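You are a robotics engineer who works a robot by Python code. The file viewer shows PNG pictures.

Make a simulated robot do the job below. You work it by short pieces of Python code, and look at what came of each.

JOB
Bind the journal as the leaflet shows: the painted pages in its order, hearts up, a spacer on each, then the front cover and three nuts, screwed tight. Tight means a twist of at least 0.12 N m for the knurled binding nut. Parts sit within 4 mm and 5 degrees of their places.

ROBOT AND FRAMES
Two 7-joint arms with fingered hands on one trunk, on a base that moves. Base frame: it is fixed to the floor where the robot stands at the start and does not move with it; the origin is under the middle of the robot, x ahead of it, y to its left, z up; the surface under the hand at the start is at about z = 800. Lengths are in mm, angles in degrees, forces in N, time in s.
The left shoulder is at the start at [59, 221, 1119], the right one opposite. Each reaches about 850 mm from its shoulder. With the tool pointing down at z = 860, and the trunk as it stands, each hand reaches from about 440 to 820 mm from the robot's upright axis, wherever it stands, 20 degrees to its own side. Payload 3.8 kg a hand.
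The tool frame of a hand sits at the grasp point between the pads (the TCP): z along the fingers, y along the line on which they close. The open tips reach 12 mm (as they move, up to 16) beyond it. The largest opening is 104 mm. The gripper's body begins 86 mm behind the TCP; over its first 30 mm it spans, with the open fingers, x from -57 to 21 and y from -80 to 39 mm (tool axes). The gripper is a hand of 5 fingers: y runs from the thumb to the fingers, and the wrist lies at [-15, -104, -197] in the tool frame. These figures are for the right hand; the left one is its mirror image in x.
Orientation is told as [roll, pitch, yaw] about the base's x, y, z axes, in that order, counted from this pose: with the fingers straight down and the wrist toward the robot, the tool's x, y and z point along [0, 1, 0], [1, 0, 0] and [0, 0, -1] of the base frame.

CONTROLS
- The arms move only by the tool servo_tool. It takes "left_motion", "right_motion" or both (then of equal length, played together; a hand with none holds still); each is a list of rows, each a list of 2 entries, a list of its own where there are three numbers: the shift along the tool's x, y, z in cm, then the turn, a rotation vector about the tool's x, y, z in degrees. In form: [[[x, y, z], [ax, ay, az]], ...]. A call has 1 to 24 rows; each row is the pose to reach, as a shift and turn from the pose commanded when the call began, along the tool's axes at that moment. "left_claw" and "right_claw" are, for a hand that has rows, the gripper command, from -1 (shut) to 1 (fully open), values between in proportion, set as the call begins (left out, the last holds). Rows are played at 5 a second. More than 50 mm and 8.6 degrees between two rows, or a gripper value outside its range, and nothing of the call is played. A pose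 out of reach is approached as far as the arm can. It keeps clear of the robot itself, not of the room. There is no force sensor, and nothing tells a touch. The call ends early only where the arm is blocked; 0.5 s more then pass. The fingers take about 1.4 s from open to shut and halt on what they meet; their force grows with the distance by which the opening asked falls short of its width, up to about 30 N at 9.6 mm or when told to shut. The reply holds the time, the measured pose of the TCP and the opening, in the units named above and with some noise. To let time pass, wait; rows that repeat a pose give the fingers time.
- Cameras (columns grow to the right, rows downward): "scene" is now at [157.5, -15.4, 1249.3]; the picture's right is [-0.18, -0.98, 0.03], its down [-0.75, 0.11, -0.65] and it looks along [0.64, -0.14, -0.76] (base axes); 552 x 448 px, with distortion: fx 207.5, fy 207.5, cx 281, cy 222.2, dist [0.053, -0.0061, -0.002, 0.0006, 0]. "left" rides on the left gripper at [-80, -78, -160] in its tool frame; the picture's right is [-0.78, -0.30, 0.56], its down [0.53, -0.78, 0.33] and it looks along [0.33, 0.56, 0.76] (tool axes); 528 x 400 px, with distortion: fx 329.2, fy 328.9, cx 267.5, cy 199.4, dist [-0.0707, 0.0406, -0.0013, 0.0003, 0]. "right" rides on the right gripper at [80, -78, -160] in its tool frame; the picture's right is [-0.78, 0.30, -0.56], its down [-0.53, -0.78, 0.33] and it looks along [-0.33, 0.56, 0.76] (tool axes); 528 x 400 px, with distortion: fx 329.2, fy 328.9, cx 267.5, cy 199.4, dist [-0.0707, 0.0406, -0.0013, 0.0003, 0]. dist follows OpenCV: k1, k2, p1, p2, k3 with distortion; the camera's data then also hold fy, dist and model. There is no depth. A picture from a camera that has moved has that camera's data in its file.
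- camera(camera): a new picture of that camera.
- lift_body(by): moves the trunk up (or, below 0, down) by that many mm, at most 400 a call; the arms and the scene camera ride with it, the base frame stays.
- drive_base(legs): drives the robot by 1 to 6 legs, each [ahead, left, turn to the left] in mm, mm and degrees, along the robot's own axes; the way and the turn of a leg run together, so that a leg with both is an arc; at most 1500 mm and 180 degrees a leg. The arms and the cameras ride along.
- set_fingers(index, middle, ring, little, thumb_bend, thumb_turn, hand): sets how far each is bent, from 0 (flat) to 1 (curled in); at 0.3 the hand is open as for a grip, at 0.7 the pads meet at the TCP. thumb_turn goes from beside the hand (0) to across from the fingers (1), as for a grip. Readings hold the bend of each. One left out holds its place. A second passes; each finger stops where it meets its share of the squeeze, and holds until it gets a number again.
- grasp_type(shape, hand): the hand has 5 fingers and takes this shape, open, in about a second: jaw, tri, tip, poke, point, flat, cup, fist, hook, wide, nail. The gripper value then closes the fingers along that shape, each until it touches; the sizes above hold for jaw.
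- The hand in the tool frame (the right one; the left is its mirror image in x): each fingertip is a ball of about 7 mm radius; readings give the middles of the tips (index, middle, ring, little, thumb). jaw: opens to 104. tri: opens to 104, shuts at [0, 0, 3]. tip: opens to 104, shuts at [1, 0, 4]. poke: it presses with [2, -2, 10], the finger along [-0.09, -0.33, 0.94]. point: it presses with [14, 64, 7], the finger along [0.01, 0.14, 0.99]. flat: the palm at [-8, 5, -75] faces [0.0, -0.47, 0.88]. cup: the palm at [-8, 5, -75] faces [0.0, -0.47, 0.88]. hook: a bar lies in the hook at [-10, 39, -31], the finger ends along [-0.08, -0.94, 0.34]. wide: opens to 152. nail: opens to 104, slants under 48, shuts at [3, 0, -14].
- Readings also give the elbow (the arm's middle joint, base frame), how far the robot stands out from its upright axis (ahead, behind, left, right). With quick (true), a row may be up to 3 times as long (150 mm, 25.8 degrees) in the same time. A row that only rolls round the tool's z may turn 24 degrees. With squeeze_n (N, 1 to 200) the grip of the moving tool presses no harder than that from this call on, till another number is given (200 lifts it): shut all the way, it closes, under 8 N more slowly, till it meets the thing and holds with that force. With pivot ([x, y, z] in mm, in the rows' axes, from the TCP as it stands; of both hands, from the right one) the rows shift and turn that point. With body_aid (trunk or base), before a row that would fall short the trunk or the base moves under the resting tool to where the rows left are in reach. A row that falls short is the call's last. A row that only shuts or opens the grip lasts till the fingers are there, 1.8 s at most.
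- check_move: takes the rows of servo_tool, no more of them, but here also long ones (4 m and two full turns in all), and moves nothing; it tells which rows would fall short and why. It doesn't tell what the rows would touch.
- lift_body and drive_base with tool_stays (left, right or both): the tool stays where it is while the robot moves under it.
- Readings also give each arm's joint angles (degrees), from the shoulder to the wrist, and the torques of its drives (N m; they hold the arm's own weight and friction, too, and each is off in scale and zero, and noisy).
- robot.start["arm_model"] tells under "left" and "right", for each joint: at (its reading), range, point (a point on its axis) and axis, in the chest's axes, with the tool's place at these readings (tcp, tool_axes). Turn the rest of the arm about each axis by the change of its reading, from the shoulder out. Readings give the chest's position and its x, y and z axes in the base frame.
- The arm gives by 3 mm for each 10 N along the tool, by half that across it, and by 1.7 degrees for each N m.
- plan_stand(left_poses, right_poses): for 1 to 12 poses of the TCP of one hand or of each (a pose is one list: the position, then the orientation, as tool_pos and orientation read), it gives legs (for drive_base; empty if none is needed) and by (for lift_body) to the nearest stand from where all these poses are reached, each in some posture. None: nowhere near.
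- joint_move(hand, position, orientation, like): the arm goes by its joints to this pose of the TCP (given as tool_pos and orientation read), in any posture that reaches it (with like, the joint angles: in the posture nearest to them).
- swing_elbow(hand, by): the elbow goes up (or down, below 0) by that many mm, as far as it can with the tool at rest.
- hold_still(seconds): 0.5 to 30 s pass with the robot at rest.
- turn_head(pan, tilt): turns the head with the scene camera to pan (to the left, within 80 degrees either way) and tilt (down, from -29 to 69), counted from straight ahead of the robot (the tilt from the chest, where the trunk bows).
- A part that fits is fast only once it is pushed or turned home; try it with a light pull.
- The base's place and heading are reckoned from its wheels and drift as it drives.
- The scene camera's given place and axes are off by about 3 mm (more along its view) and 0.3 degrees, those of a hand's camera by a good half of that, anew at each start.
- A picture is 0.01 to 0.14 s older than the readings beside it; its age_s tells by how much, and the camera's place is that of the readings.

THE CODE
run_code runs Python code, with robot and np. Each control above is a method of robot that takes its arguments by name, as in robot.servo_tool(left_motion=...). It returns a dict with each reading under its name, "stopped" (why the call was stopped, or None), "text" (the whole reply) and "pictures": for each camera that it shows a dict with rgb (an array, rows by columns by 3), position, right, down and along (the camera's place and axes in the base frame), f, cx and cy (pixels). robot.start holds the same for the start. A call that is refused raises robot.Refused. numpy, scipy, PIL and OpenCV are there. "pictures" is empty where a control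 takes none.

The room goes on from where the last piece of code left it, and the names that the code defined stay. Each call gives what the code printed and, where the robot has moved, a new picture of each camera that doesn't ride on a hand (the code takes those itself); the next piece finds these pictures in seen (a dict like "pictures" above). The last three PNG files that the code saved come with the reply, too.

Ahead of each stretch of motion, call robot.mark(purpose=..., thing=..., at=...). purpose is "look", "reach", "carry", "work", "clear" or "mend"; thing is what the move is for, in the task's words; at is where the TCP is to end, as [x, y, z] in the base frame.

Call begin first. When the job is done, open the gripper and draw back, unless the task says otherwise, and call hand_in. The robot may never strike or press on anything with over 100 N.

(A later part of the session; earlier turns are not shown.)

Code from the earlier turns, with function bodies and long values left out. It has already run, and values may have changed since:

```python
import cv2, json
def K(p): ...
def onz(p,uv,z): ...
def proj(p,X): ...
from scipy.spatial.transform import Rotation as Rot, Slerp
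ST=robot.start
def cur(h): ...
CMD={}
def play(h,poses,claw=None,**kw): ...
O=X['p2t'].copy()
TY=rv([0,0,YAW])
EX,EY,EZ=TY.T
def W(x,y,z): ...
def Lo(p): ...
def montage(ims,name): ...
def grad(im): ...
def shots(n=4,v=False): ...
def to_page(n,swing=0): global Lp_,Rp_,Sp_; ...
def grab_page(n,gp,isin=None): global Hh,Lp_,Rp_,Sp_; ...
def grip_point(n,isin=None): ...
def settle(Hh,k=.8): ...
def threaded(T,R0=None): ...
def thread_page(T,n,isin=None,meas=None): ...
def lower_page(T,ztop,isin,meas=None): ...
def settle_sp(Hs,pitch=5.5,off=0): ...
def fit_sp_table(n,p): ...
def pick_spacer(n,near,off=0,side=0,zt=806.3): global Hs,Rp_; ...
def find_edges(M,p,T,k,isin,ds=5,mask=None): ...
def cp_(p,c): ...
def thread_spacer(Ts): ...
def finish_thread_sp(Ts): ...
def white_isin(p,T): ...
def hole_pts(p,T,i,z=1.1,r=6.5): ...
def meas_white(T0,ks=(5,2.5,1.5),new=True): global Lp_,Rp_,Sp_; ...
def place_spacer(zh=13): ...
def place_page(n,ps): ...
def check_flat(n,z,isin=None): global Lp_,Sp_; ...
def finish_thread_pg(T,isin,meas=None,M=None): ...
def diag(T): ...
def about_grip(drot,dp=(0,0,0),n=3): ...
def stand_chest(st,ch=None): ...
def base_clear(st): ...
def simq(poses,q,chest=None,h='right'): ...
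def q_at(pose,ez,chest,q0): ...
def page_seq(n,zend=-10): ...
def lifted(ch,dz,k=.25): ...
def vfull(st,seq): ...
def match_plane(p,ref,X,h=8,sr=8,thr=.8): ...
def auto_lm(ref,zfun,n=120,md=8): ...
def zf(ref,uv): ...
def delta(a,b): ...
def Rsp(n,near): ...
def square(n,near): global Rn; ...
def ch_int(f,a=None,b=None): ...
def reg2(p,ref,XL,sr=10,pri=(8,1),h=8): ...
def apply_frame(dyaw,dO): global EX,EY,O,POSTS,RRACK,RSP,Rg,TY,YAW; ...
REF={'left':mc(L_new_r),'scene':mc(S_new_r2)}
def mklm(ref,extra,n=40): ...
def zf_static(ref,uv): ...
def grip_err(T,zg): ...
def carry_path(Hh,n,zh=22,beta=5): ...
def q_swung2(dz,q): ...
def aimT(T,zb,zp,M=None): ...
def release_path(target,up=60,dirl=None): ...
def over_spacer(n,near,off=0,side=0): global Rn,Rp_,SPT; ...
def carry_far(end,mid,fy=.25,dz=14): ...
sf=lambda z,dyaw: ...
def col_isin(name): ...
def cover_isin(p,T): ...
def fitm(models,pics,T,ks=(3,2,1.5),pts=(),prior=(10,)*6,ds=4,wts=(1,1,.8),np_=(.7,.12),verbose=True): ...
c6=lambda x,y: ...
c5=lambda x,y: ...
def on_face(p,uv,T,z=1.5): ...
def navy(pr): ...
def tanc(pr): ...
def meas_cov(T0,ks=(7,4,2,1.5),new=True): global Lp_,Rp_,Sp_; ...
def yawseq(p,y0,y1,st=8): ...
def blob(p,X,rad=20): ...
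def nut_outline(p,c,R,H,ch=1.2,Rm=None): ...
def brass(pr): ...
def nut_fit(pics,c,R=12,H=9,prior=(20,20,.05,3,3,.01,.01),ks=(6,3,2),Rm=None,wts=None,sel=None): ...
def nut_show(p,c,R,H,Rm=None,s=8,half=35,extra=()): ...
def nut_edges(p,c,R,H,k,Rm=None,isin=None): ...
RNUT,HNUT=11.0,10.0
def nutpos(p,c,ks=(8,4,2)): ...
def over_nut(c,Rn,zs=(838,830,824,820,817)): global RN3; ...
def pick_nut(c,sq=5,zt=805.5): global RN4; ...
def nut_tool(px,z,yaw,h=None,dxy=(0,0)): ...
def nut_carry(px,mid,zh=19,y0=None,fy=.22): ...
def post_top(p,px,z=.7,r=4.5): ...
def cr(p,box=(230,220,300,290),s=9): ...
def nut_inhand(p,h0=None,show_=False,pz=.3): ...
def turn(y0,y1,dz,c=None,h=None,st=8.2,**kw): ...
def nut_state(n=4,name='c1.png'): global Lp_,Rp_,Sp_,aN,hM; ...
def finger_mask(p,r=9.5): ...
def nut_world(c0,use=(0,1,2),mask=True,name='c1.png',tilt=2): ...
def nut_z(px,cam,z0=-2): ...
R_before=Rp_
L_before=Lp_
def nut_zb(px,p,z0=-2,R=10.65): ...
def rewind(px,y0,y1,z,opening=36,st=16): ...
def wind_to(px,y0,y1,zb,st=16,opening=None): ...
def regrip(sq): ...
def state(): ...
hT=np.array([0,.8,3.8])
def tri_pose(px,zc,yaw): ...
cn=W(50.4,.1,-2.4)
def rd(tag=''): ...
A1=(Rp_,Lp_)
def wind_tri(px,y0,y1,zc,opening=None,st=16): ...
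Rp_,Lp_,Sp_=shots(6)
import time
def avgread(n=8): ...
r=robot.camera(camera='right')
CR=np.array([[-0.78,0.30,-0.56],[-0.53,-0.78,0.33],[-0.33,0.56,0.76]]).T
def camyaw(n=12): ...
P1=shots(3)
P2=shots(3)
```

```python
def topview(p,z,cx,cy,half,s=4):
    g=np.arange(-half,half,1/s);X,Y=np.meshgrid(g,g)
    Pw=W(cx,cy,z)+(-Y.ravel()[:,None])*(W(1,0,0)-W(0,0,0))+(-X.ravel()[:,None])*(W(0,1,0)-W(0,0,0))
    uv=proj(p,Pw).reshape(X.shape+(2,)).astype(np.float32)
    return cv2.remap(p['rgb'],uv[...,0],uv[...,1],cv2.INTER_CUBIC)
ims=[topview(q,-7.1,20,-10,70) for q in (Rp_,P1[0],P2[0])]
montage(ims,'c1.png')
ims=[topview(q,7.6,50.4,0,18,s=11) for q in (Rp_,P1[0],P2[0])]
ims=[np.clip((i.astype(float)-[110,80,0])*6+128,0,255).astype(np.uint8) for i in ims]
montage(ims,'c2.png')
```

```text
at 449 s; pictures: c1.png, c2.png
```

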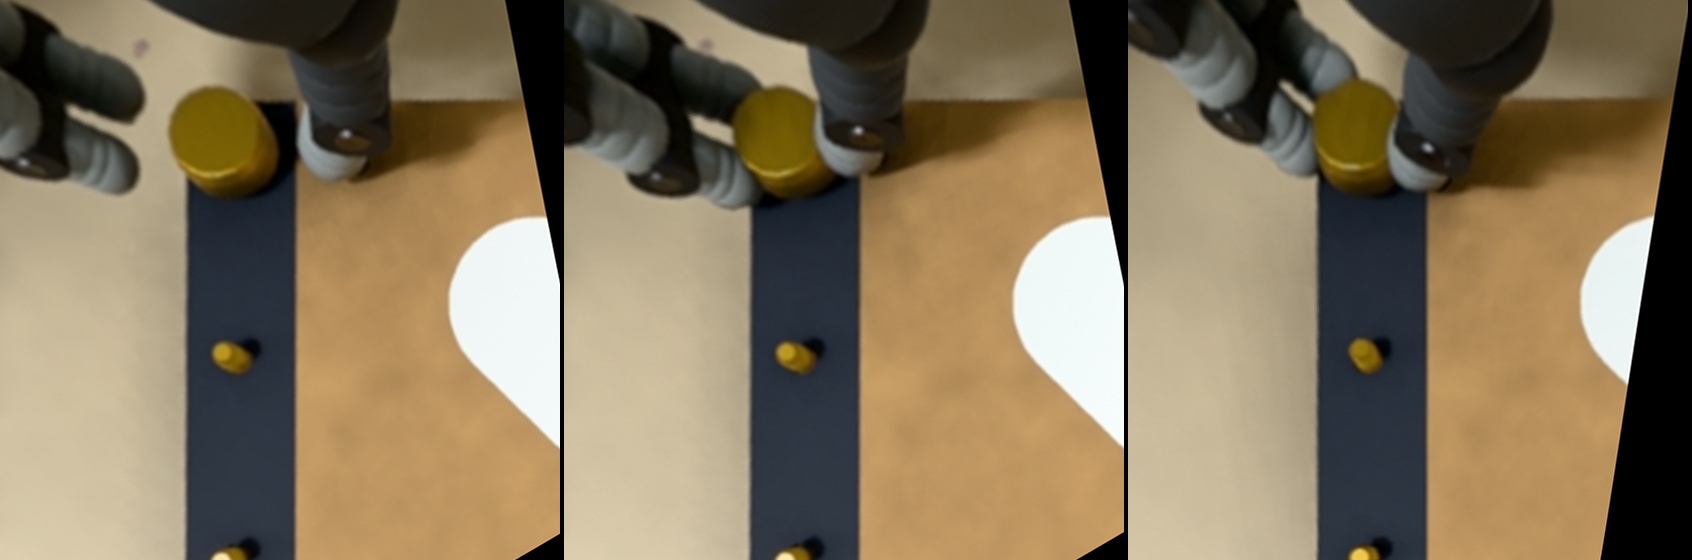

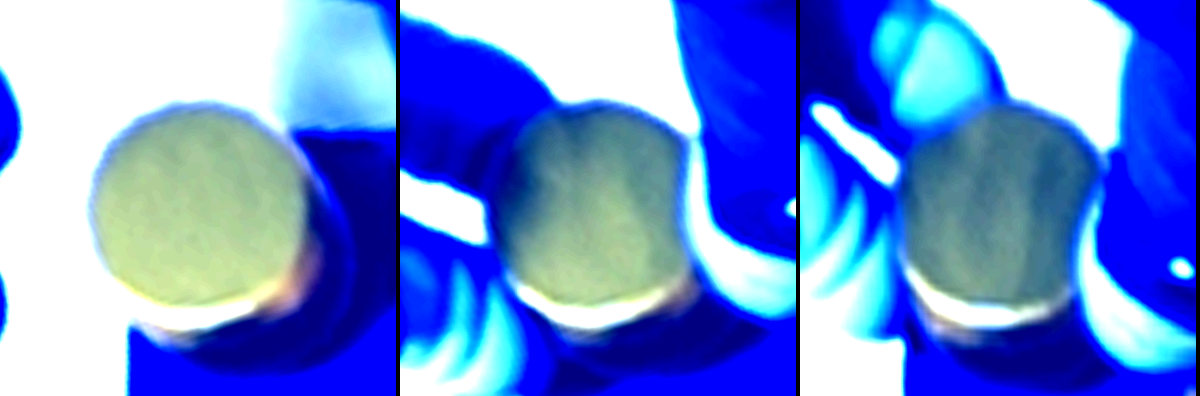

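```python
p0,R_=CMD['right']
play('right',[(p0+EZ*2.5,R_),(p0+EZ*5,R_)]);rd();print(ST['right_joint torques']);P3=shots(4)
print(nut_z(50,P2[1]),nut_z(50,P3[1]))
montage([nut_show(P2[0],cn,RNUT,HNUT,s=4,half=52),nut_show(P2[1],cn,RNUT,HNUT,s=7,half=30),nut_show(P3[0],cn,RNUT,HNUT,s=4,half=52),nut_show(P3[1],cn,RNUT,HNUT,s=7,half=30)],'c1.png')
```

```text
t 449.4 [49.8 -0.3  9. ] d [ 0.2 -0.3  1.5] [0.3, 0.0, 60.0] 9.5 [8.4, 12.9, 4.6] [-11.0, 9.0, 2.9] [0.8, -16.6, 2.6] [0.2, 1.03, 0.16]
[8.22, 6.5, 8.46, 5.95, 0.2, 1.03, 0.16]
nut n [33] res 0.265 R,H 10.75 10.0 tilt [ 0. -0.]
nut n [31] res 0.23 R,H 10.76 10.0 tilt [ 0. -0.]
-3.332476264926413 -1.1956827276250124
at 449 s; pictures: scene, c1.png
```

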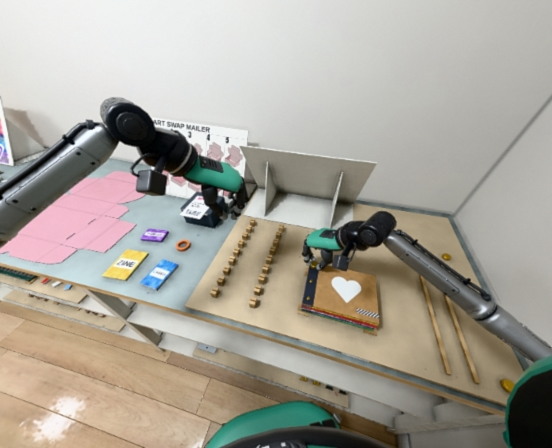

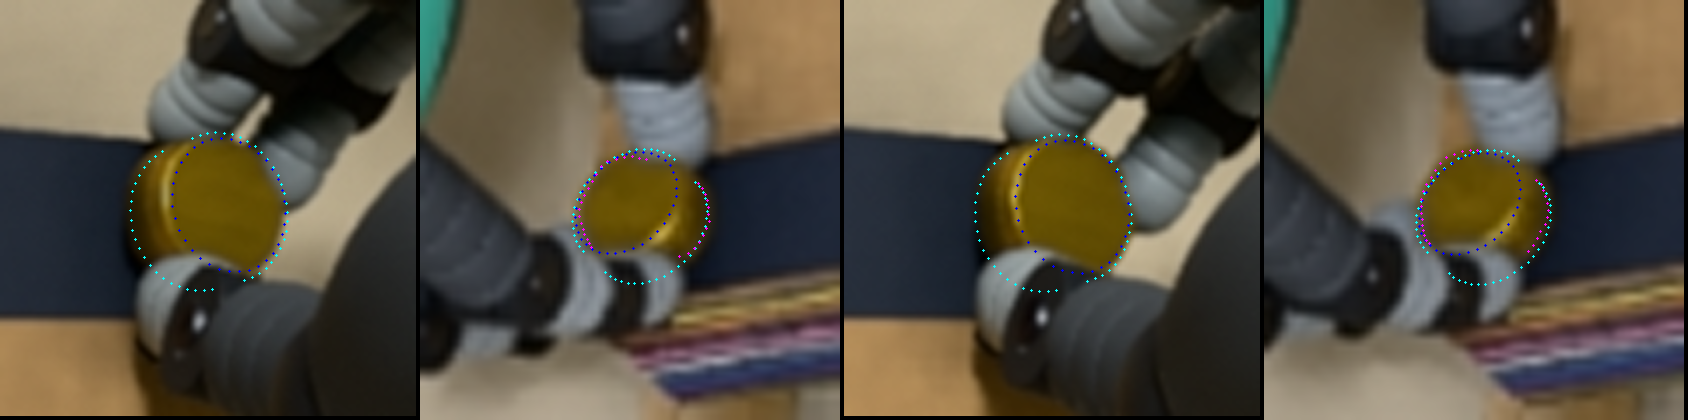

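```python
p0,R_=CMD['right']
play('right',[(p0+EZ*2.5,R_)],claw=-1,squeeze_n=14);rd();print(ST['right_joint torques']);P4=shots(4)
print(nut_z(50,P4[1],z0=.5))
montage([nut_show(P3[0],cn,RNUT,HNUT,s=4,half=52),nut_show(P3[1],cn,RNUT,HNUT,s=7,half=30),nut_show(P4[0],cn,RNUT,HNUT,s=4,half=52),nut_show(P4[1],cn,RNUT,HNUT,s=7,half=30)],'c1.png')
d=np.abs(P4[1]['rgb'].astype(int)-P2[1]['rgb'].astype(int))*4
montage([cv2.resize(P4[1]['rgb'],None,fx=1.5,fy=1.5),cv2.resize(np.clip(d,0,255).astype(np.uint8),None,fx=1.5,fy=1.5)],'c2.png')
```

```text
t 450.0 [50.7  0.7 13.5] d [-0.8 -1.3 -0.5] [0.3, -0.2, 59.8] 9.6 [8.8, 13.3, 5.1] [-8.8, 10.4, 3.7] [1.4, -16.5, 4.2] [0.18, 1.06, 0.28]
[8.02, 5.6, 7.95, 6.24, 0.18, 1.06, 0.28]
nut n [31] res 0.27 R,H 10.95 10.0 tilt [ 0. -0.]
0.37444013415472455
at 450 s; pictures: scene, c1.png, c2.png
```

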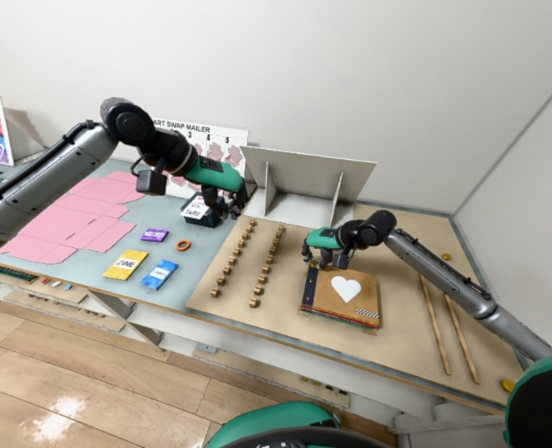

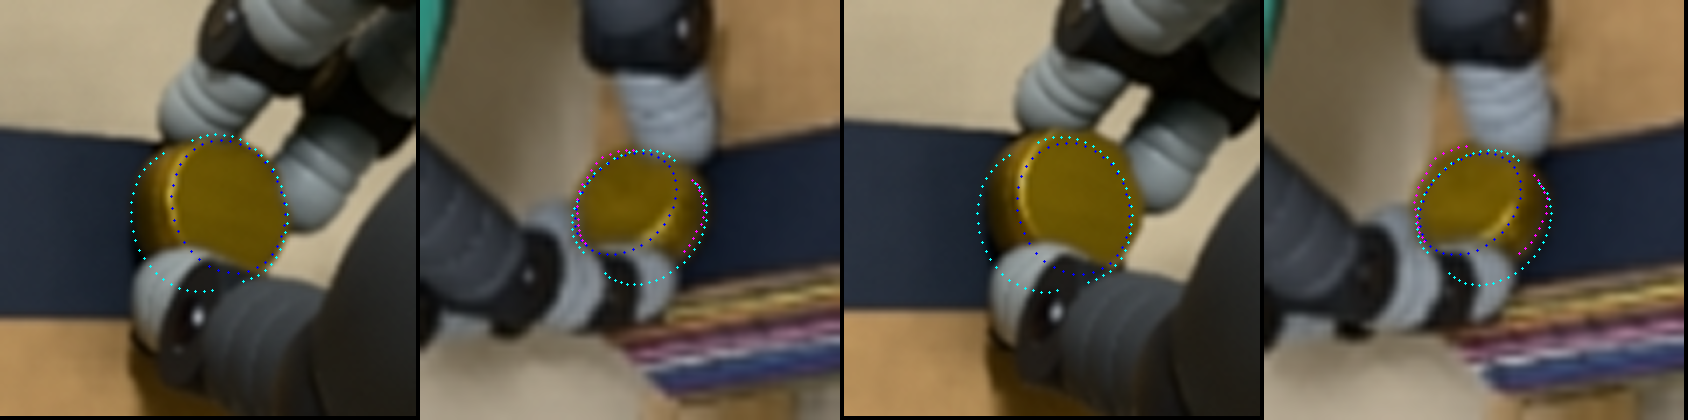

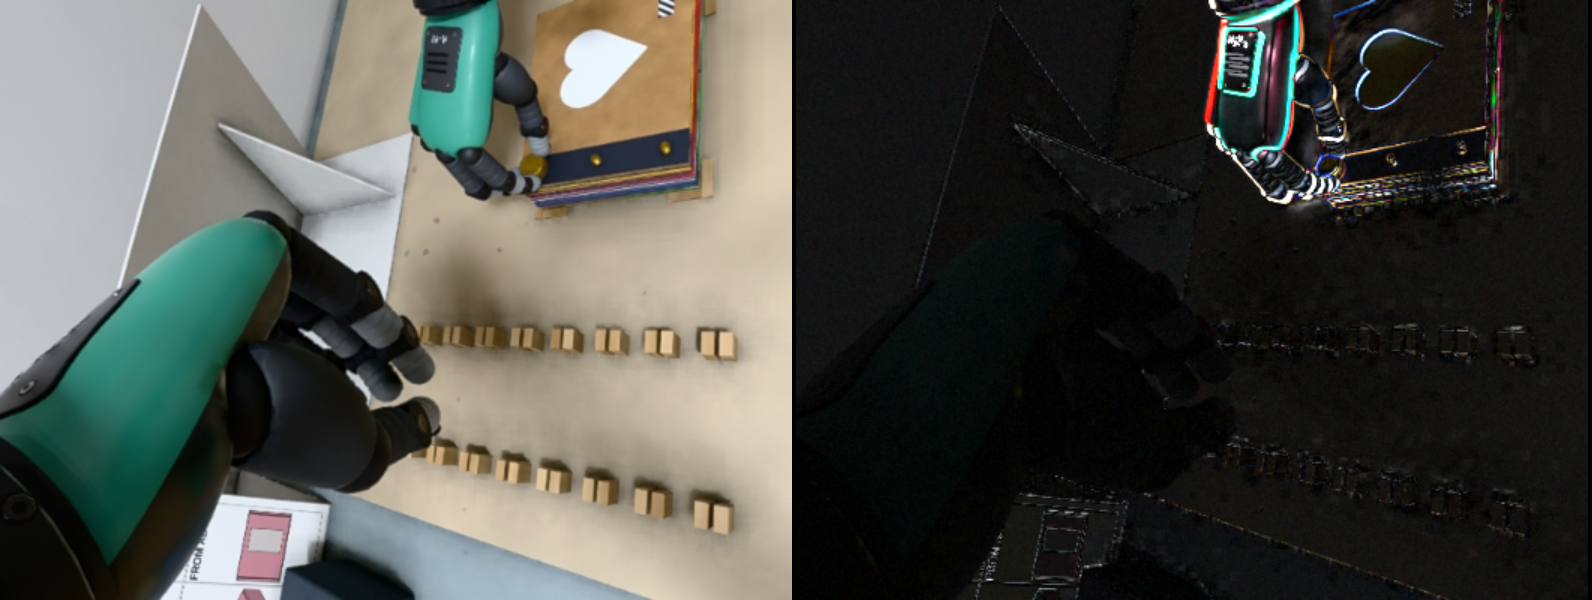

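```python
def flow(a,b,pts,h=7):
    A=grad(a['rgb']);B=grad(b['rgb']);out=[]
    for X in pts:
        u,v=np.round(proj(a,X).ravel()).astype(int);tp=A[v-h:v+h+1,u-h:u+h+1]
        Wm=np.array([[1,0,u-h],[0,1,v-h]],np.float32)
        try:
            cc,Wm=cv2.findTransformECC(tp,B,Wm,cv2.MOTION_TRANSLATION,(3,40,1e-4),None,1)
            d=Wm[:,2]+h-[u,v]-(proj(b,X).ravel()-proj(a,X).ravel());up=proj(a,X+EZ).ravel()-proj(a,X).ravel()
            out.append((Lo(X).round(0).tolist(),d.round(2).tolist(),'per mm up',up.round(2).tolist(),round(cc,2)))
        except Exception as e: out.append((Lo(X).round(0).tolist(),None))
    return out
pts=[W(0,0,-3),W(-50,0,-3),W(-64,13,-7),W(-64,13,-45),W(15,-55,-7),W(-35,-85,-7)]
for nm,q in (('P3',P3),('P4',P4)):
    for k in (1,2):
        print(nm,k)
        for o in flow(P2[k],q[k],pts,h=7 if k==1 else 5): print('  ',o)
a=P2[1]['rgb'][0:160,330:490];b=P3[1]['rgb'][0:160,330:490];c=P4[1]['rgb'][0:160,330:490]
montage([cv2.resize(i,None,fx=3.5,fy=3.5,interpolation=cv2.INTER_CUBIC) for i in (a,b,c)],'c1.png')
```

```text
P3 1
   ([0.0, 0.0, -3.0], [-0.28, -0.55], 'per mm up', [-0.3, -0.39], 0.99)
   ([-50.0, -0.0, -3.0], [-0.07, -0.39], 'per mm up', [-0.23, -0.44], 0.99)
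   ([-64.0, 13.0, -7.0], [-0.81, -0.24], 'per mm up', [-0.2, -0.43], 0.93)
   ([-64.0, 13.0, -45.0], [-0.45, -0.2], 'per mm up', [-0.17, -0.37], 0.95)
   ([15.0, -55.0, -7.0], [-0.13, -0.73], 'per mm up', [-0.3, -0.43], 1.0)
   ([-35.0, -85.0, -7.0], [-0.02, -0.49], 'per mm up', [-0.23, -0.52], 1.0)
P3 2
   ([0.0, 0.0, -3.0], [0.18, -0.16], 'per mm up', [0.05, -0.2], 0.99)
   ([-50.0, -0.0, -3.0], [0.14, -0.09], 'per mm up', [0.04, -0.19], 1.0)
   ([-64.0, 13.0, -7.0], [0.12, -0.15], 'per mm up', [0.04, -0.19], 0.99)
   ([-64.0, 13.0, -45.0], [0.15, -0.12], 'per mm up', [0.03, -0.17], 0.98)
   ([15.0, -55.0, -7.0], [0.23, -0.11], 'per mm up', [0.07, -0.2], 1.0)
   ([-35.0, -85.0, -7.0], [0.14, 0.02], 'per mm up', [0.09, -0.19], 1.0)
P4 1
   ([0.0, 0.0, -3.0], [-0.48, -0.63], 'per mm up', [-0.3, -0.39], 0.99)
   ([-50.0, -0.0, -3.0], [-0.03, 0.28], 'per mm up', [-0.23, -0.44], 0.98)
   ([-64.0, 13.0, -7.0], [-0.87, 0.57], 'per mm up', [-0.2, -0.43], 0.89)
   ([-64.0, 13.0, -45.0], [-0.83, 0.35], 'per mm up', [-0.17, -0.37], 0.9)
   ([15.0, -55.0, -7.0], [-0.4, -1.07], 'per mm up', [-0.3, -0.43], 1.0)
   ([-35.0, -85.0, -7.0], [0.0, -0.42], 'per mm up', [-0.23, -0.52], 1.0)
P4 2
   ([0.0, 0.0, -3.0], [-0.08, -0.51], 'per mm up', [0.05, -0.2], 0.98)
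   ([-50.0, -0.0, -3.0], [-0.26, 0.1], 'per mm up', [0.04, -0.19], 0.99)
   ([-64.0, 13.0, -7.0], [-0.23, -0.15], 'per mm up', [0.04, -0.19], 0.99)
   ([-64.0, 13.0, -45.0], [-0.13, -0.38], 'per mm up', [0.03, -0.17], 0.96)
   ([15.0, -55.0, -7.0], [-0.09, -0.48], 'per mm up', [0.07, -0.2], 1.0)
   ([-35.0, -85.0, -7.0], [-0.19, -0.15], 'per mm up', [0.09, -0.19], 1.0)
at 450 s; pictures: c1.png
```

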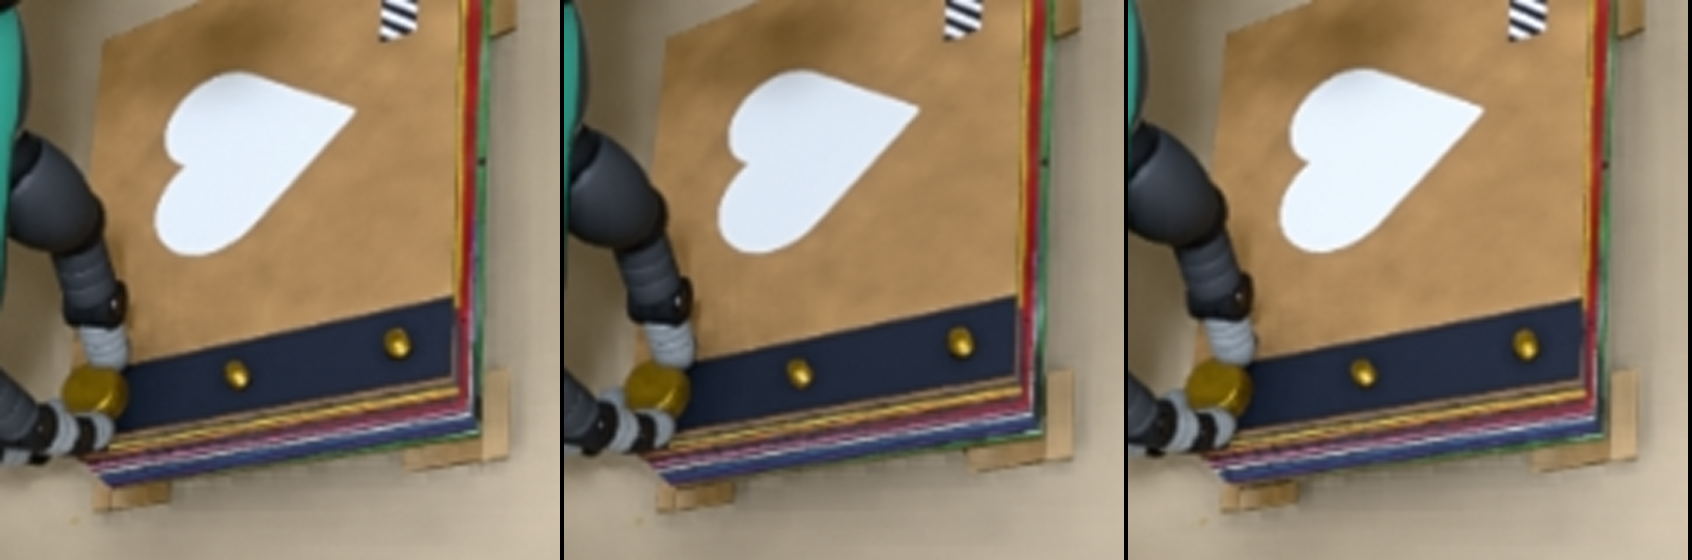

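```python
p0,R_=CMD['right']
play('right',[(p0-EZ*2.5,R_),(p0-EZ*4.5,R_),(p0-EZ*6,R_)]);rd();print(ST['right_joint torques']);P5=shots(6)
print(nut_z(50,P5[1],z0=-2))
pts=[W(0,0,-3),W(-50,0,-3),W(-64,13,-7),W(15,-55,-7),W(-35,-85,-7),W(-45,-120,-7)]
for nm,q in (('A1',A1[1]),('Lp',Lp_),('P1',P1[1]),('P2',P2[1]),('P5',P5[1])):
    print(nm,[o[1] for o in flow(Lp_,q,pts[:5])])
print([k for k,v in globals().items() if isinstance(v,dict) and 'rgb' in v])
montage([nut_show(P5[0],cn,RNUT,HNUT,s=6,half=45),nut_show(P5[1],cn,RNUT,HNUT,s=10,half=27),cv2.resize(REF['left']['rgb'][0:160,330:490],None,fx=3.4,fy=3.4)],'c1.png')
```

```text
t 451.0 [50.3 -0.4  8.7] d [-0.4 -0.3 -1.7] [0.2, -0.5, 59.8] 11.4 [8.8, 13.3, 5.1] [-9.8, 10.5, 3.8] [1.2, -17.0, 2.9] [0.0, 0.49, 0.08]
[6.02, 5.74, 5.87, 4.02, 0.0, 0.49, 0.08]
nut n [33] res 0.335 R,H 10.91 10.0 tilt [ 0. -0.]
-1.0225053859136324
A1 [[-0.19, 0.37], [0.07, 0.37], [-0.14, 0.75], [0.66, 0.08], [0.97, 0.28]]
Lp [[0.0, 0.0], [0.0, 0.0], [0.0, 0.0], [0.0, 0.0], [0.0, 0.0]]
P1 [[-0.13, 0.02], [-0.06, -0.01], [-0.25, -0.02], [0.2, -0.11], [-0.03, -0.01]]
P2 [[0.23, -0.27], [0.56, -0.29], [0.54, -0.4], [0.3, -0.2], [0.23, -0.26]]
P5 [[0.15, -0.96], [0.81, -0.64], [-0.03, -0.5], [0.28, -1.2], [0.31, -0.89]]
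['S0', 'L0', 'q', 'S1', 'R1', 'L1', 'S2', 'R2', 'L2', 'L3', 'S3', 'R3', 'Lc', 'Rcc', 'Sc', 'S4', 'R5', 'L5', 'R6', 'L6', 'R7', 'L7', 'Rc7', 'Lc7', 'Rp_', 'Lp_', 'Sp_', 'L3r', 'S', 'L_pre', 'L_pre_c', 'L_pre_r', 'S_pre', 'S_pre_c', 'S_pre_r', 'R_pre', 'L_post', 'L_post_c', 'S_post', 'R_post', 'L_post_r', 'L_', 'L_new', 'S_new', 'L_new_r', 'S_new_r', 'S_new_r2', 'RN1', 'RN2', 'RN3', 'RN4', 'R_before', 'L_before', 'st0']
at 451 s; pictures: scene, c1.png
```

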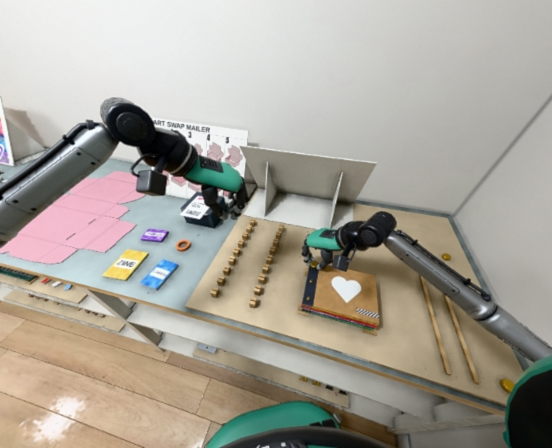

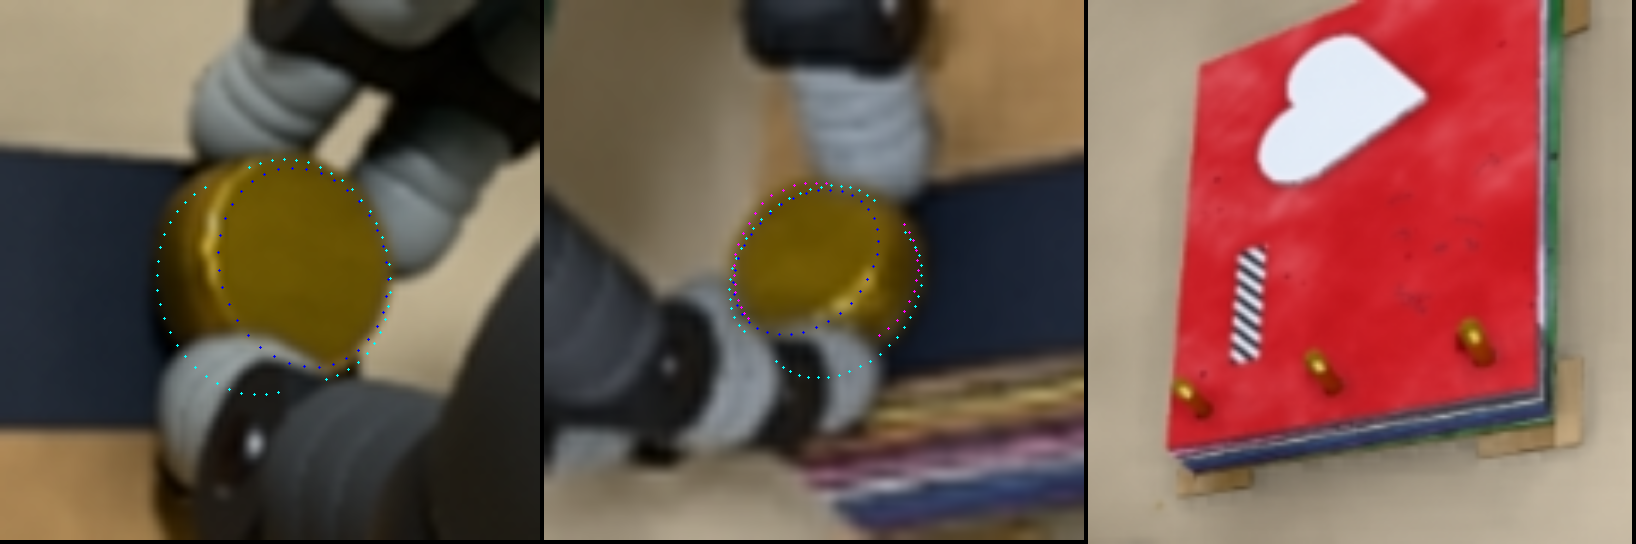

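```python
for nm,q in (('Rb',R_before),('A1',A1[0]),('Rp',Rp_),('P1',P1[0]),('P2',P2[0]),('P5',P5[0])): print(nm,Lo(q['position']).round(1))
montage([topview(q,-7.1,10,-10,70,s=3) for q in (R_before,A1[0],Rp_,P5[0])],'c1.png')
montage([topview(q,-7.1,10,-10,70,s=3) for q in (L_before,A1[1],Lp_,P5[1])],'c2.png')
```

```text
Rb [ 31.9 108.9 152.9]
A1 [-37.2 -70.8 166.6]
Rp [-36.5 -68.9 167.3]
P1 [-36.1 -68.8 167. ]
P2 [-55.1 -36.5 166.6]
P5 [-55.  -36.5 168.7]
at 451 s; pictures: c1.png, c2.png
```

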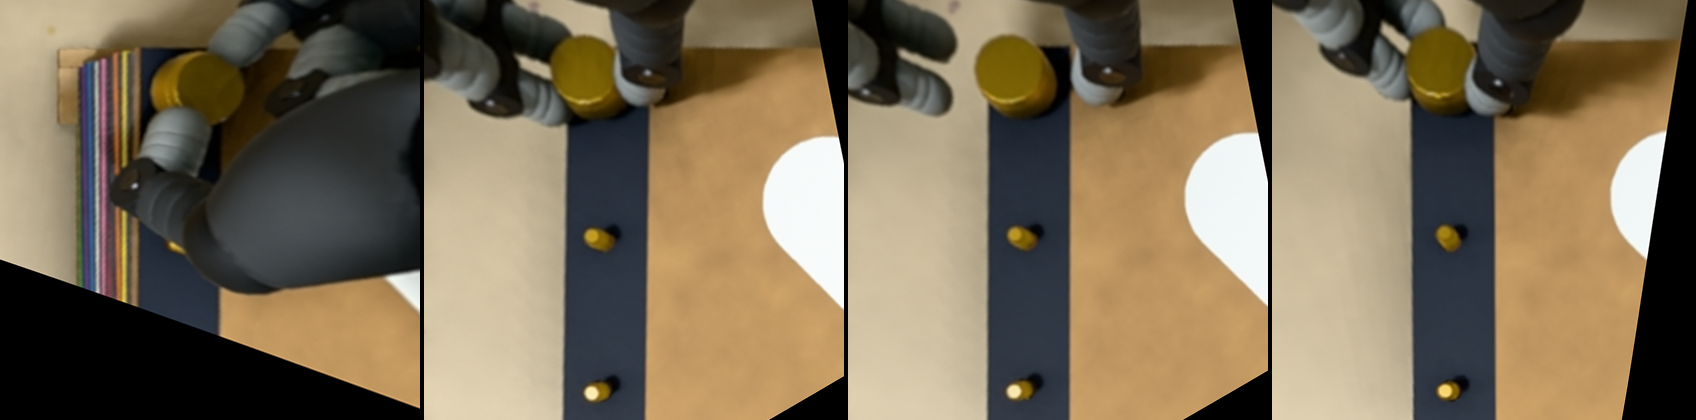

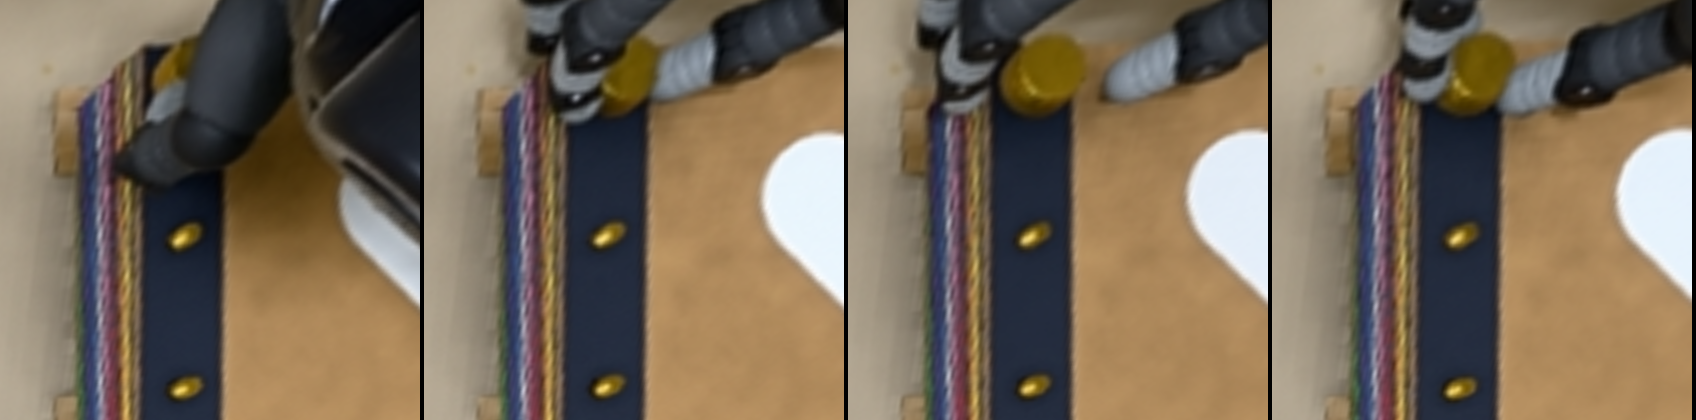

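```python
def blob_post(p,px,z=-3.2):
    """centre of the whole brass post against the dark spine"""
    c=W(px,0,z)
    for it in range(3):
        uv=proj(p,c).ravel();sc=np.linalg.norm(proj(p,c+p['right']).ravel()-uv);r=int(9*sc)
        u0,v0=np.round(uv).astype(int);im=p['rgb'][v0-r:v0+r+1,u0-r:u0+r+1].astype(float);V,U=np.mgrid[-r:r+1,-r:r+1]
        d=im[...,0]-im[...,2]*1.0+10;w=np.clip((d-15)/30,0,1)*((U+u0-uv[0])**2+(V+v0-uv[1])**2<(8*sc)**2)
        c=onz(p,np.array([u0+(w*U).sum()/w.sum(),v0+(w*V).sum()/w.sum()]),O[2]+z)
    return Lo(c)
def nut_rel(p,px=50,refs=(0,-50),z0=-2.5,fm=True):
    a,b=[blob_post(p,r) for r in refs];e=a+(b-a)*(px-refs[0])/(refs[1]-refs[0]);u=(b-a)/np.linalg.norm(b-a);e2=a+u*(px-refs[0])*np.sign(refs[1]-refs[0])
    if fm and '_mask' not in p: p['_mask']=None
    c,R,H,Rm=nut_fit([p],W(e2[0],e2[1],z0),RNUT,HNUT,prior=(5,5,.01,.02,.02,.01,.01),ks=(4,2.5,1.5));c=Lo(c)
    v=(c-Lo(p['position']));v=v[:2]/v[2];d=c[:2]-e2[:2];dz=-(d@v)/(v@v);res=d+v*dz
    return dict(a=a[:2].round(2),b=b[:2].round(2),z=round(z0+dz,2),res=res.round(2))
import io,contextlib
for nm,q in (('A1',A1),('Rp',(Rp_,Lp_)),('P1',P1),('P2',P2),('P5',P5)):
    for k in (0,1):
        with contextlib.redirect_stdout(io.StringIO()) as f: o=nut_rel(q[k])
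        print(nm,k,o,f.getvalue()[:24])
```

```text
A1 0 {'a': array([-0.51,  0.13]), 'b': array([-50.14,   0.54]), 'z': np.float64(-1.83), 'res': array([-0.69,  0.83])} nut n [29] res 0.205 R,H
A1 1 {'a': array([0.2 , 1.14]), 'b': array([-49.62,   1.24]), 'z': np.float64(-2.19), 'res': array([0.03, 0.03])} nut n [16] res 0.095 R,H
Rp 0 {'a': array([-0.03,  0.54]), 'b': array([-49.68,   1.  ]), 'z': np.float64(-3.18), 'res': array([-0.17,  0.22])} nut n [50] res 0.24 R,H 
Rp 1 {'a': array([0.09, 0.59]), 'b': array([-49.59,   0.62]), 'z': np.float64(-1.74), 'res': array([-0.35, -0.31])} nut n [50] res 0.285 R,H
P1 0 {'a': array([0.07, 0.55]), 'b': array([-49.66,   0.99]), 'z': np.float64(-3.28), 'res': array([-0.42,  0.52])} nut n [39] res 0.37 R,H 
P1 1 {'a': array([0.18, 0.63]), 'b': array([-49.6,   0.5]), 'z': np.float64(-2.71), 'res': array([0.14, 0.12])} nut n [22] res 0.26 R,H 
P2 0 {'a': array([-0.07, -0.16]), 'b': array([-49.56,   0.07]), 'z': np.float64(-3.26), 'res': array([-0.03,  0.09])} nut n [38] res 0.315 R,H
P2 1 {'a': array([-0.19,  0.4 ]), 'b': array([-50.13,   0.4 ]), 'z': np.float64(-2.27), 'res': array([-0.07, -0.06])} nut n [32] res 0.255 R,H
P5 0 {'a': array([-0.43,  0.48]), 'b': array([-50.31,   0.33]), 'z': np.float64(-1.41), 'res': array([-0.02,  0.06])} nut n [40] res 0.305 R,H
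P5 1 {'a': array([-0.14, -0.54]), 'b': array([-50.4 ,  -0.02]), 'z': np.float64(-1.19), 'res': array([0.22, 0.19])} nut n [32] res 0.23 R,H
at 451 s; pictures: none, as the robot has not moved
```

```python
def meas(px=50,refs=(0,-50),z0=-2.5,n=5,show=True):
    global PP
    PP=shots(n);out=[]
    for k in (0,1):
        try:
            with contextlib.redirect_stdout(io.StringIO()) as f: o=nut_rel(PP[k],px,refs,z0)
            print('  cam',k,o,f.getvalue()[:22]);out.append(o['z'])
        except Exception as e: print('  cam',k,'fail',e)
    z=float(np.mean(out));print('nut z',round(z,2))
    if show:
        c=W(px+.2,.3,z);montage([nut_show(PP[0],c,RNUT,HNUT,s=6,half=45),nut_show(PP[1],c,RNUT,HNUT,s=10,half=27),topview(PP[0],-7.1,10,-10,67)],'c1.png')
    return z
p0,R_=CMD['right'];play('right',[(p0-EZ*2,R_)]);rd()
turn(60,-44,-.7,c=W(50.3,.1,1.2),h=hT,st=12);rd()
wind_tri(50,-44,80,1.5,opening=38);rd()
z=meas(z0=-3)
```

```text
t 451.5 [50.4 -0.1  8.3] d [-0.4 -0.6 -3.3] [0.2, -0.5, 59.8] 11.7 [8.2, 12.3, 4.4] [-9.0, 11.2, 3.2] [1.2, -17.0, 2.9] [-0.04, 0.37, 0.02]
 t 453.8 [51.   2.1  7.8] d [-1.3 -1.5 -3.5] [0.2, 0.2, -44.0] 8.3 [7.6, 7.0, 3.4] [-10.1, 9.8, 2.8] [-2.4, -13.8, 2.2] [0.04, -0.37, 0.05]
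 t 457.7 [49.8  0.1  6.1] d [ 0.5 -0.8 -0.8] [0.1, 0.1, 80.1] 38.5 [8.4, 26.0, 4.2] [-8.8, 26.1, 4.3] [-0.1, -27.0, 2.7] [0.75, 0.61, 0.1]
  cam 0 {'a': array([-1.28, -1.7 ]), 'b': array([-50.48,  -1.46]), 'z': np.float64(-3.98), 'res': array([-0.29,  0.35])} nut n [50] res 0.18 R,
  cam 1 {'a': array([-0.05,  0.09]), 'b': array([-49.89,   0.11]), 'z': np.float64(-2.63), 'res': array([-0.05, -0.04])} nut n [46] res 0.295 R
nut z -3.3
at 458 s; pictures: scene, c1.png
```

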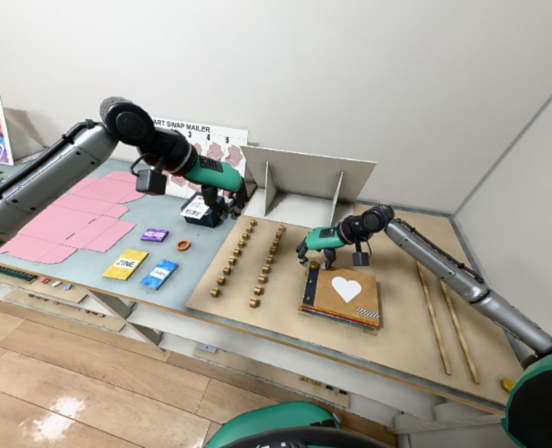

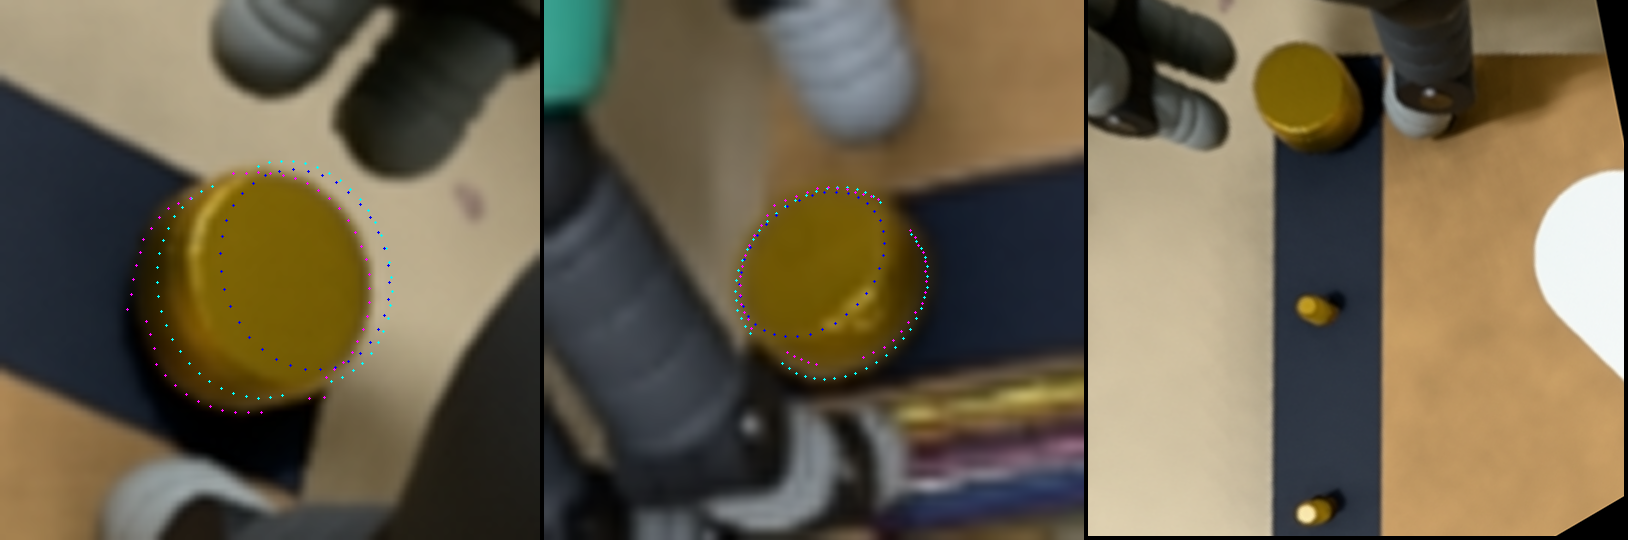

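```python
def stroke(px,zc,sq=12,dz=-.7,y0=164,y1=-44,st=12):
    regrip(sq);return turn(y0,y1,dz,c=W(px+.3,.1,zc),h=hT,st=st)
wind_tri(50,80,164,.6);rd()
stroke(50,.6,dz=-.8);rd()
wind_tri(50,-44,164,.2,opening=38);rd()
regrip(12);rd()
Rp_,Lp_,Sp_=shots(3);c=W(50.3,.1,-4.8)
montage([nut_show(Rp_,c,RNUT,HNUT,s=4,half=70),nut_show(Lp_,c,RNUT,HNUT,s=6,half=45),nut_show(Sp_,c,RNUT,HNUT,s=10,half=27)],'c1.png')
```

```text
t 459.4 [51.3  1.6  3.4] d [-0.2 -1.7  1. ] [0.0, -0.5, 164.1] 38.5 [8.4, 26.0, 4.2] [-8.8, 26.1, 4.3] [-0.1, -27.0, 2.7] [1.09, -0.15, 0.22]
grip 460.9 13.7 [7.8, 13.3, 3.1] [-1.3, -12.1, 3.3] [51.6  1.5  3. ] [10.78, 2.66, 6.82, 3.3, 1.25, -0.46, 0.21]
 t 465.2 [48.  -0.4  5.3] d [ 1.7  1.  -1.7] [-0.2, 0.3, -44.1] 6.6 [9.1, 11.6, 3.8] [-10.4, 6.5, 1.8] [-8.2, -1.9, -1.3] [0.63, 1.15, 0.43]
 t 469.1 [51.2  0.7  4.7] d [-0.1 -0.8 -0.7] [0.0, -0.3, 163.9] 39.0 [7.8, 25.8, 3.4] [-8.5, 26.2, 3.8] [0.2, -26.9, 3.3] [0.91, -0.22, 0.2]
grip 471.5 9.0 [7.9, 12.9, 4.3] [0.7, -10.6, 1.8] [53.1  1.7  4.9] [8.59, 4.42, 5.01, 3.0, 0.99, -1.44, 0.44]
 t 471.5 [53.1  1.7  4.9] d [-2.  -1.7 -0.9] [0.0, -0.2, 163.7] 9.0 [7.9, 12.9, 4.3] [-10.3, 3.5, 2.3] [0.7, -10.6, 1.8] [0.99, -1.44, 0.44]
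at 472 s; pictures: scene, c1.png
```

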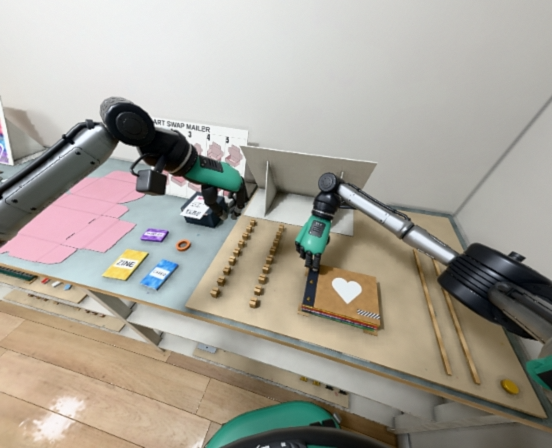

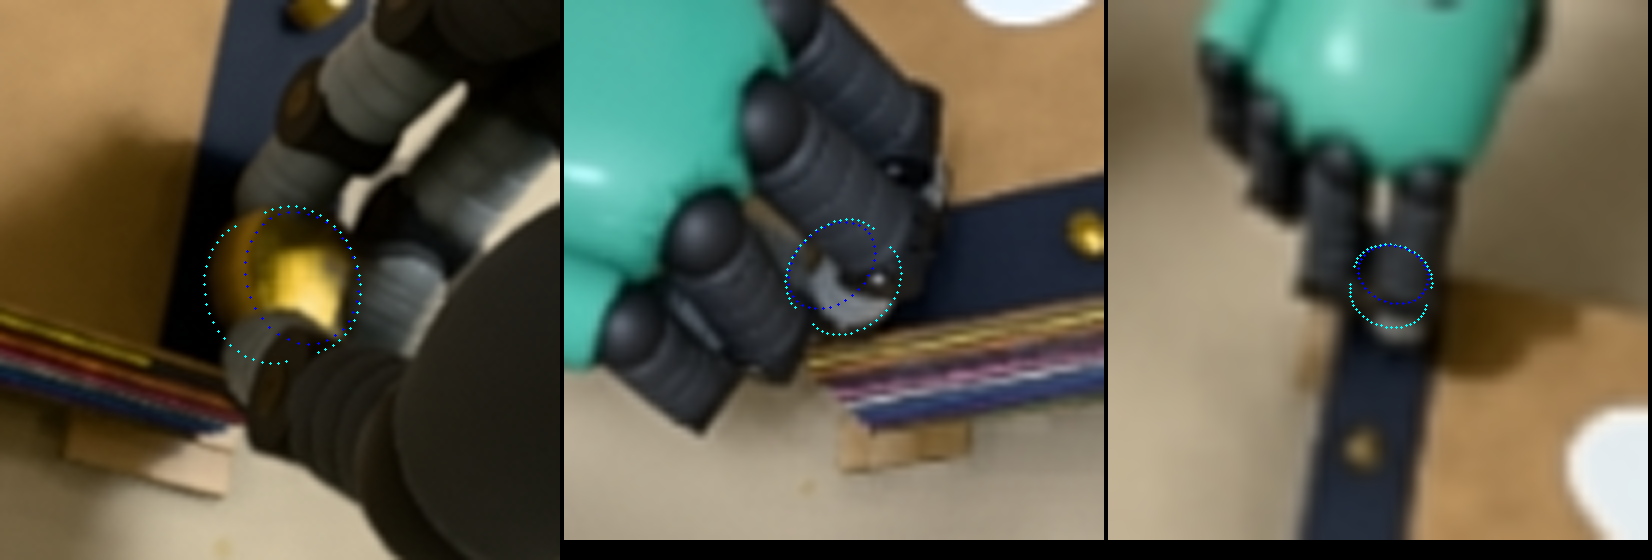

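```python
print(blob_post(Lp_,0),blob_post(Lp_,-50))
a=PP[1]['rgb'][0:160,330:490];b=Lp_['rgb'][0:160,330:490]
montage([cv2.resize(i,None,fx=4,fy=4,interpolation=cv2.INTER_CUBIC) for i in (a,b)],'c1.png')
montage([cv2.resize(Rp_['rgb'],None,fx=1.6,fy=1.6,interpolation=cv2.INTER_CUBIC),topview(PP[2],-30,0,-50,110,s=2.4),topview(Sp_,-30,0,-50,110,s=2.4)],'c2.png')
```

```text
[-1.1 -0.  -3.2] [-50.77  -0.15  -3.2 ]
at 472 s; pictures: c1.png, c2.png
```

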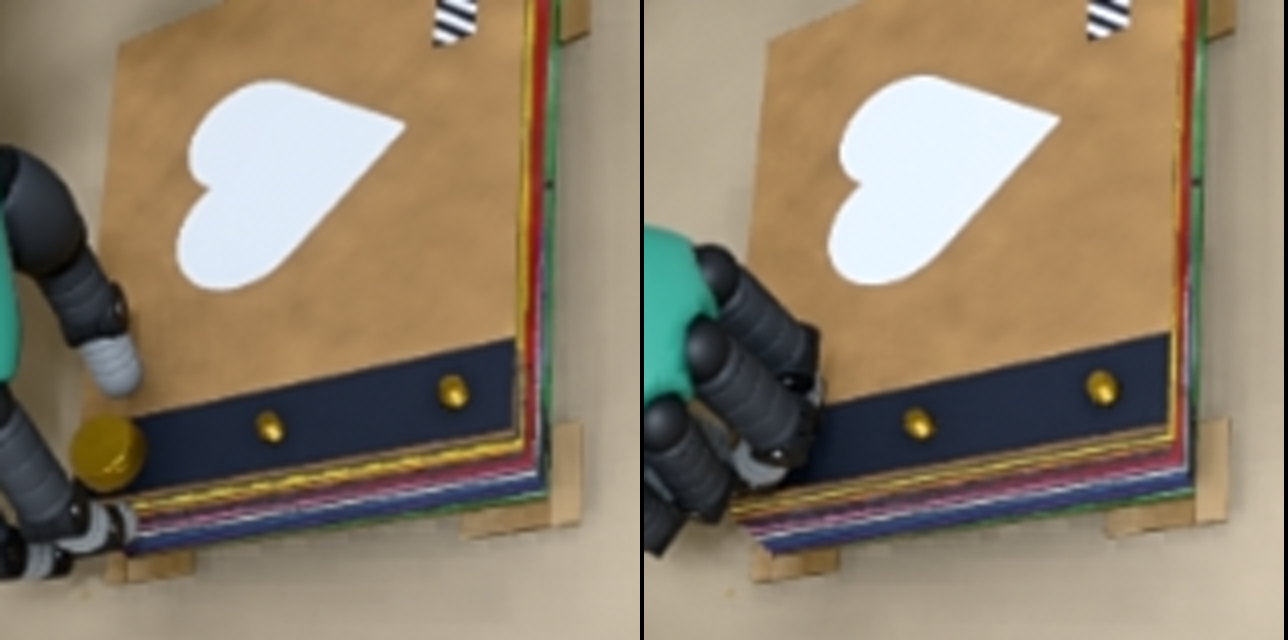

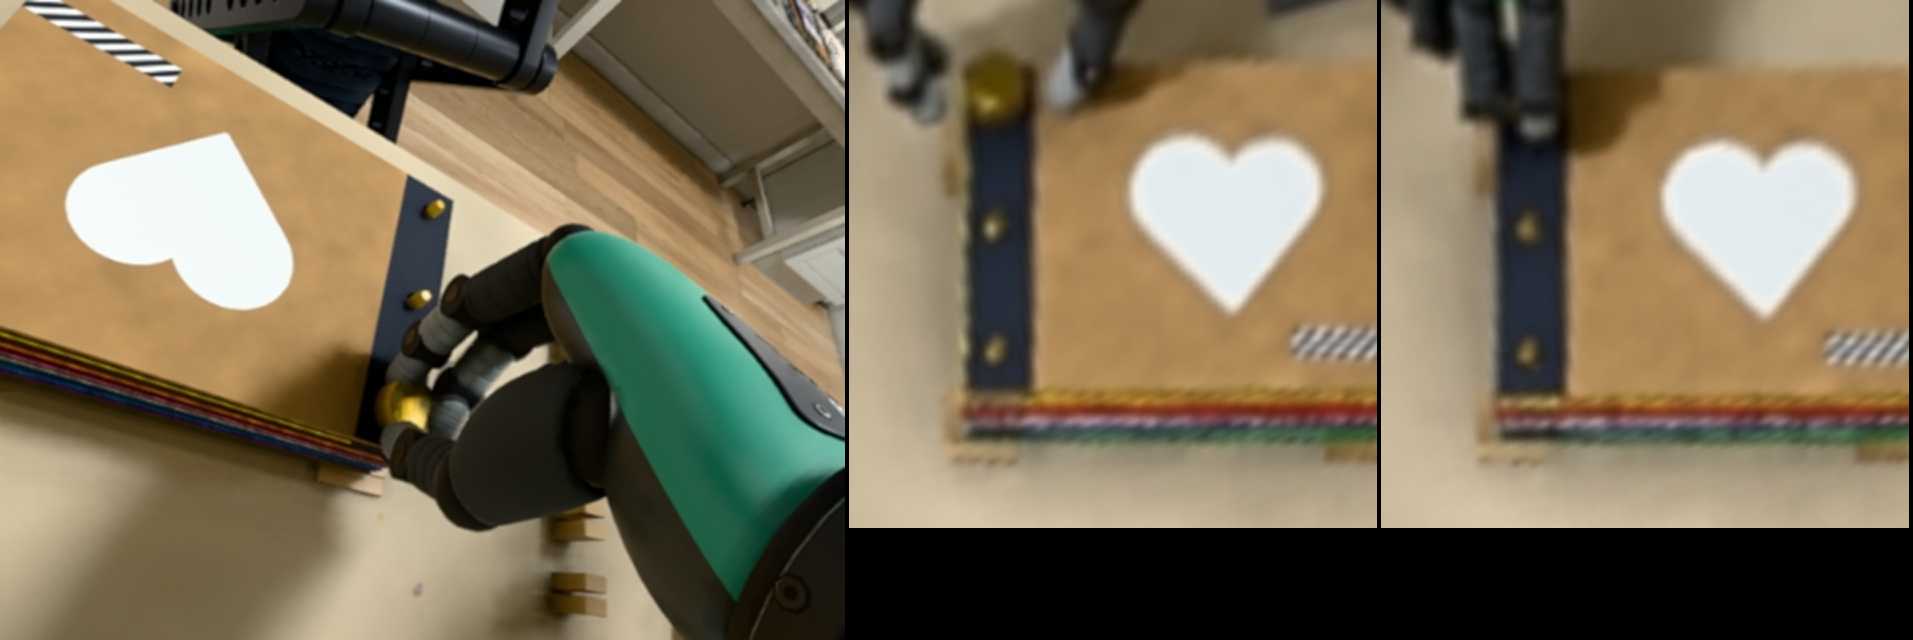

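```python
def tipshow(p,c,s=7,half=45,tips=None,pose=None):
    P,R_=pose or cur('right');T=np.array(tips or ST['right_fingertips'])[[0,1,4]];uv=proj(p,c).ravel();u0,v0=np.round(uv).astype(int)
    im=nut_show(p,c,RNUT,HNUT,s=s,half=half).copy()
    cc=proj(p,c+EZ*HNUT/2).ravel()
    return im
```

```text
at 472 s; pictures: none, as the robot has not moved
```

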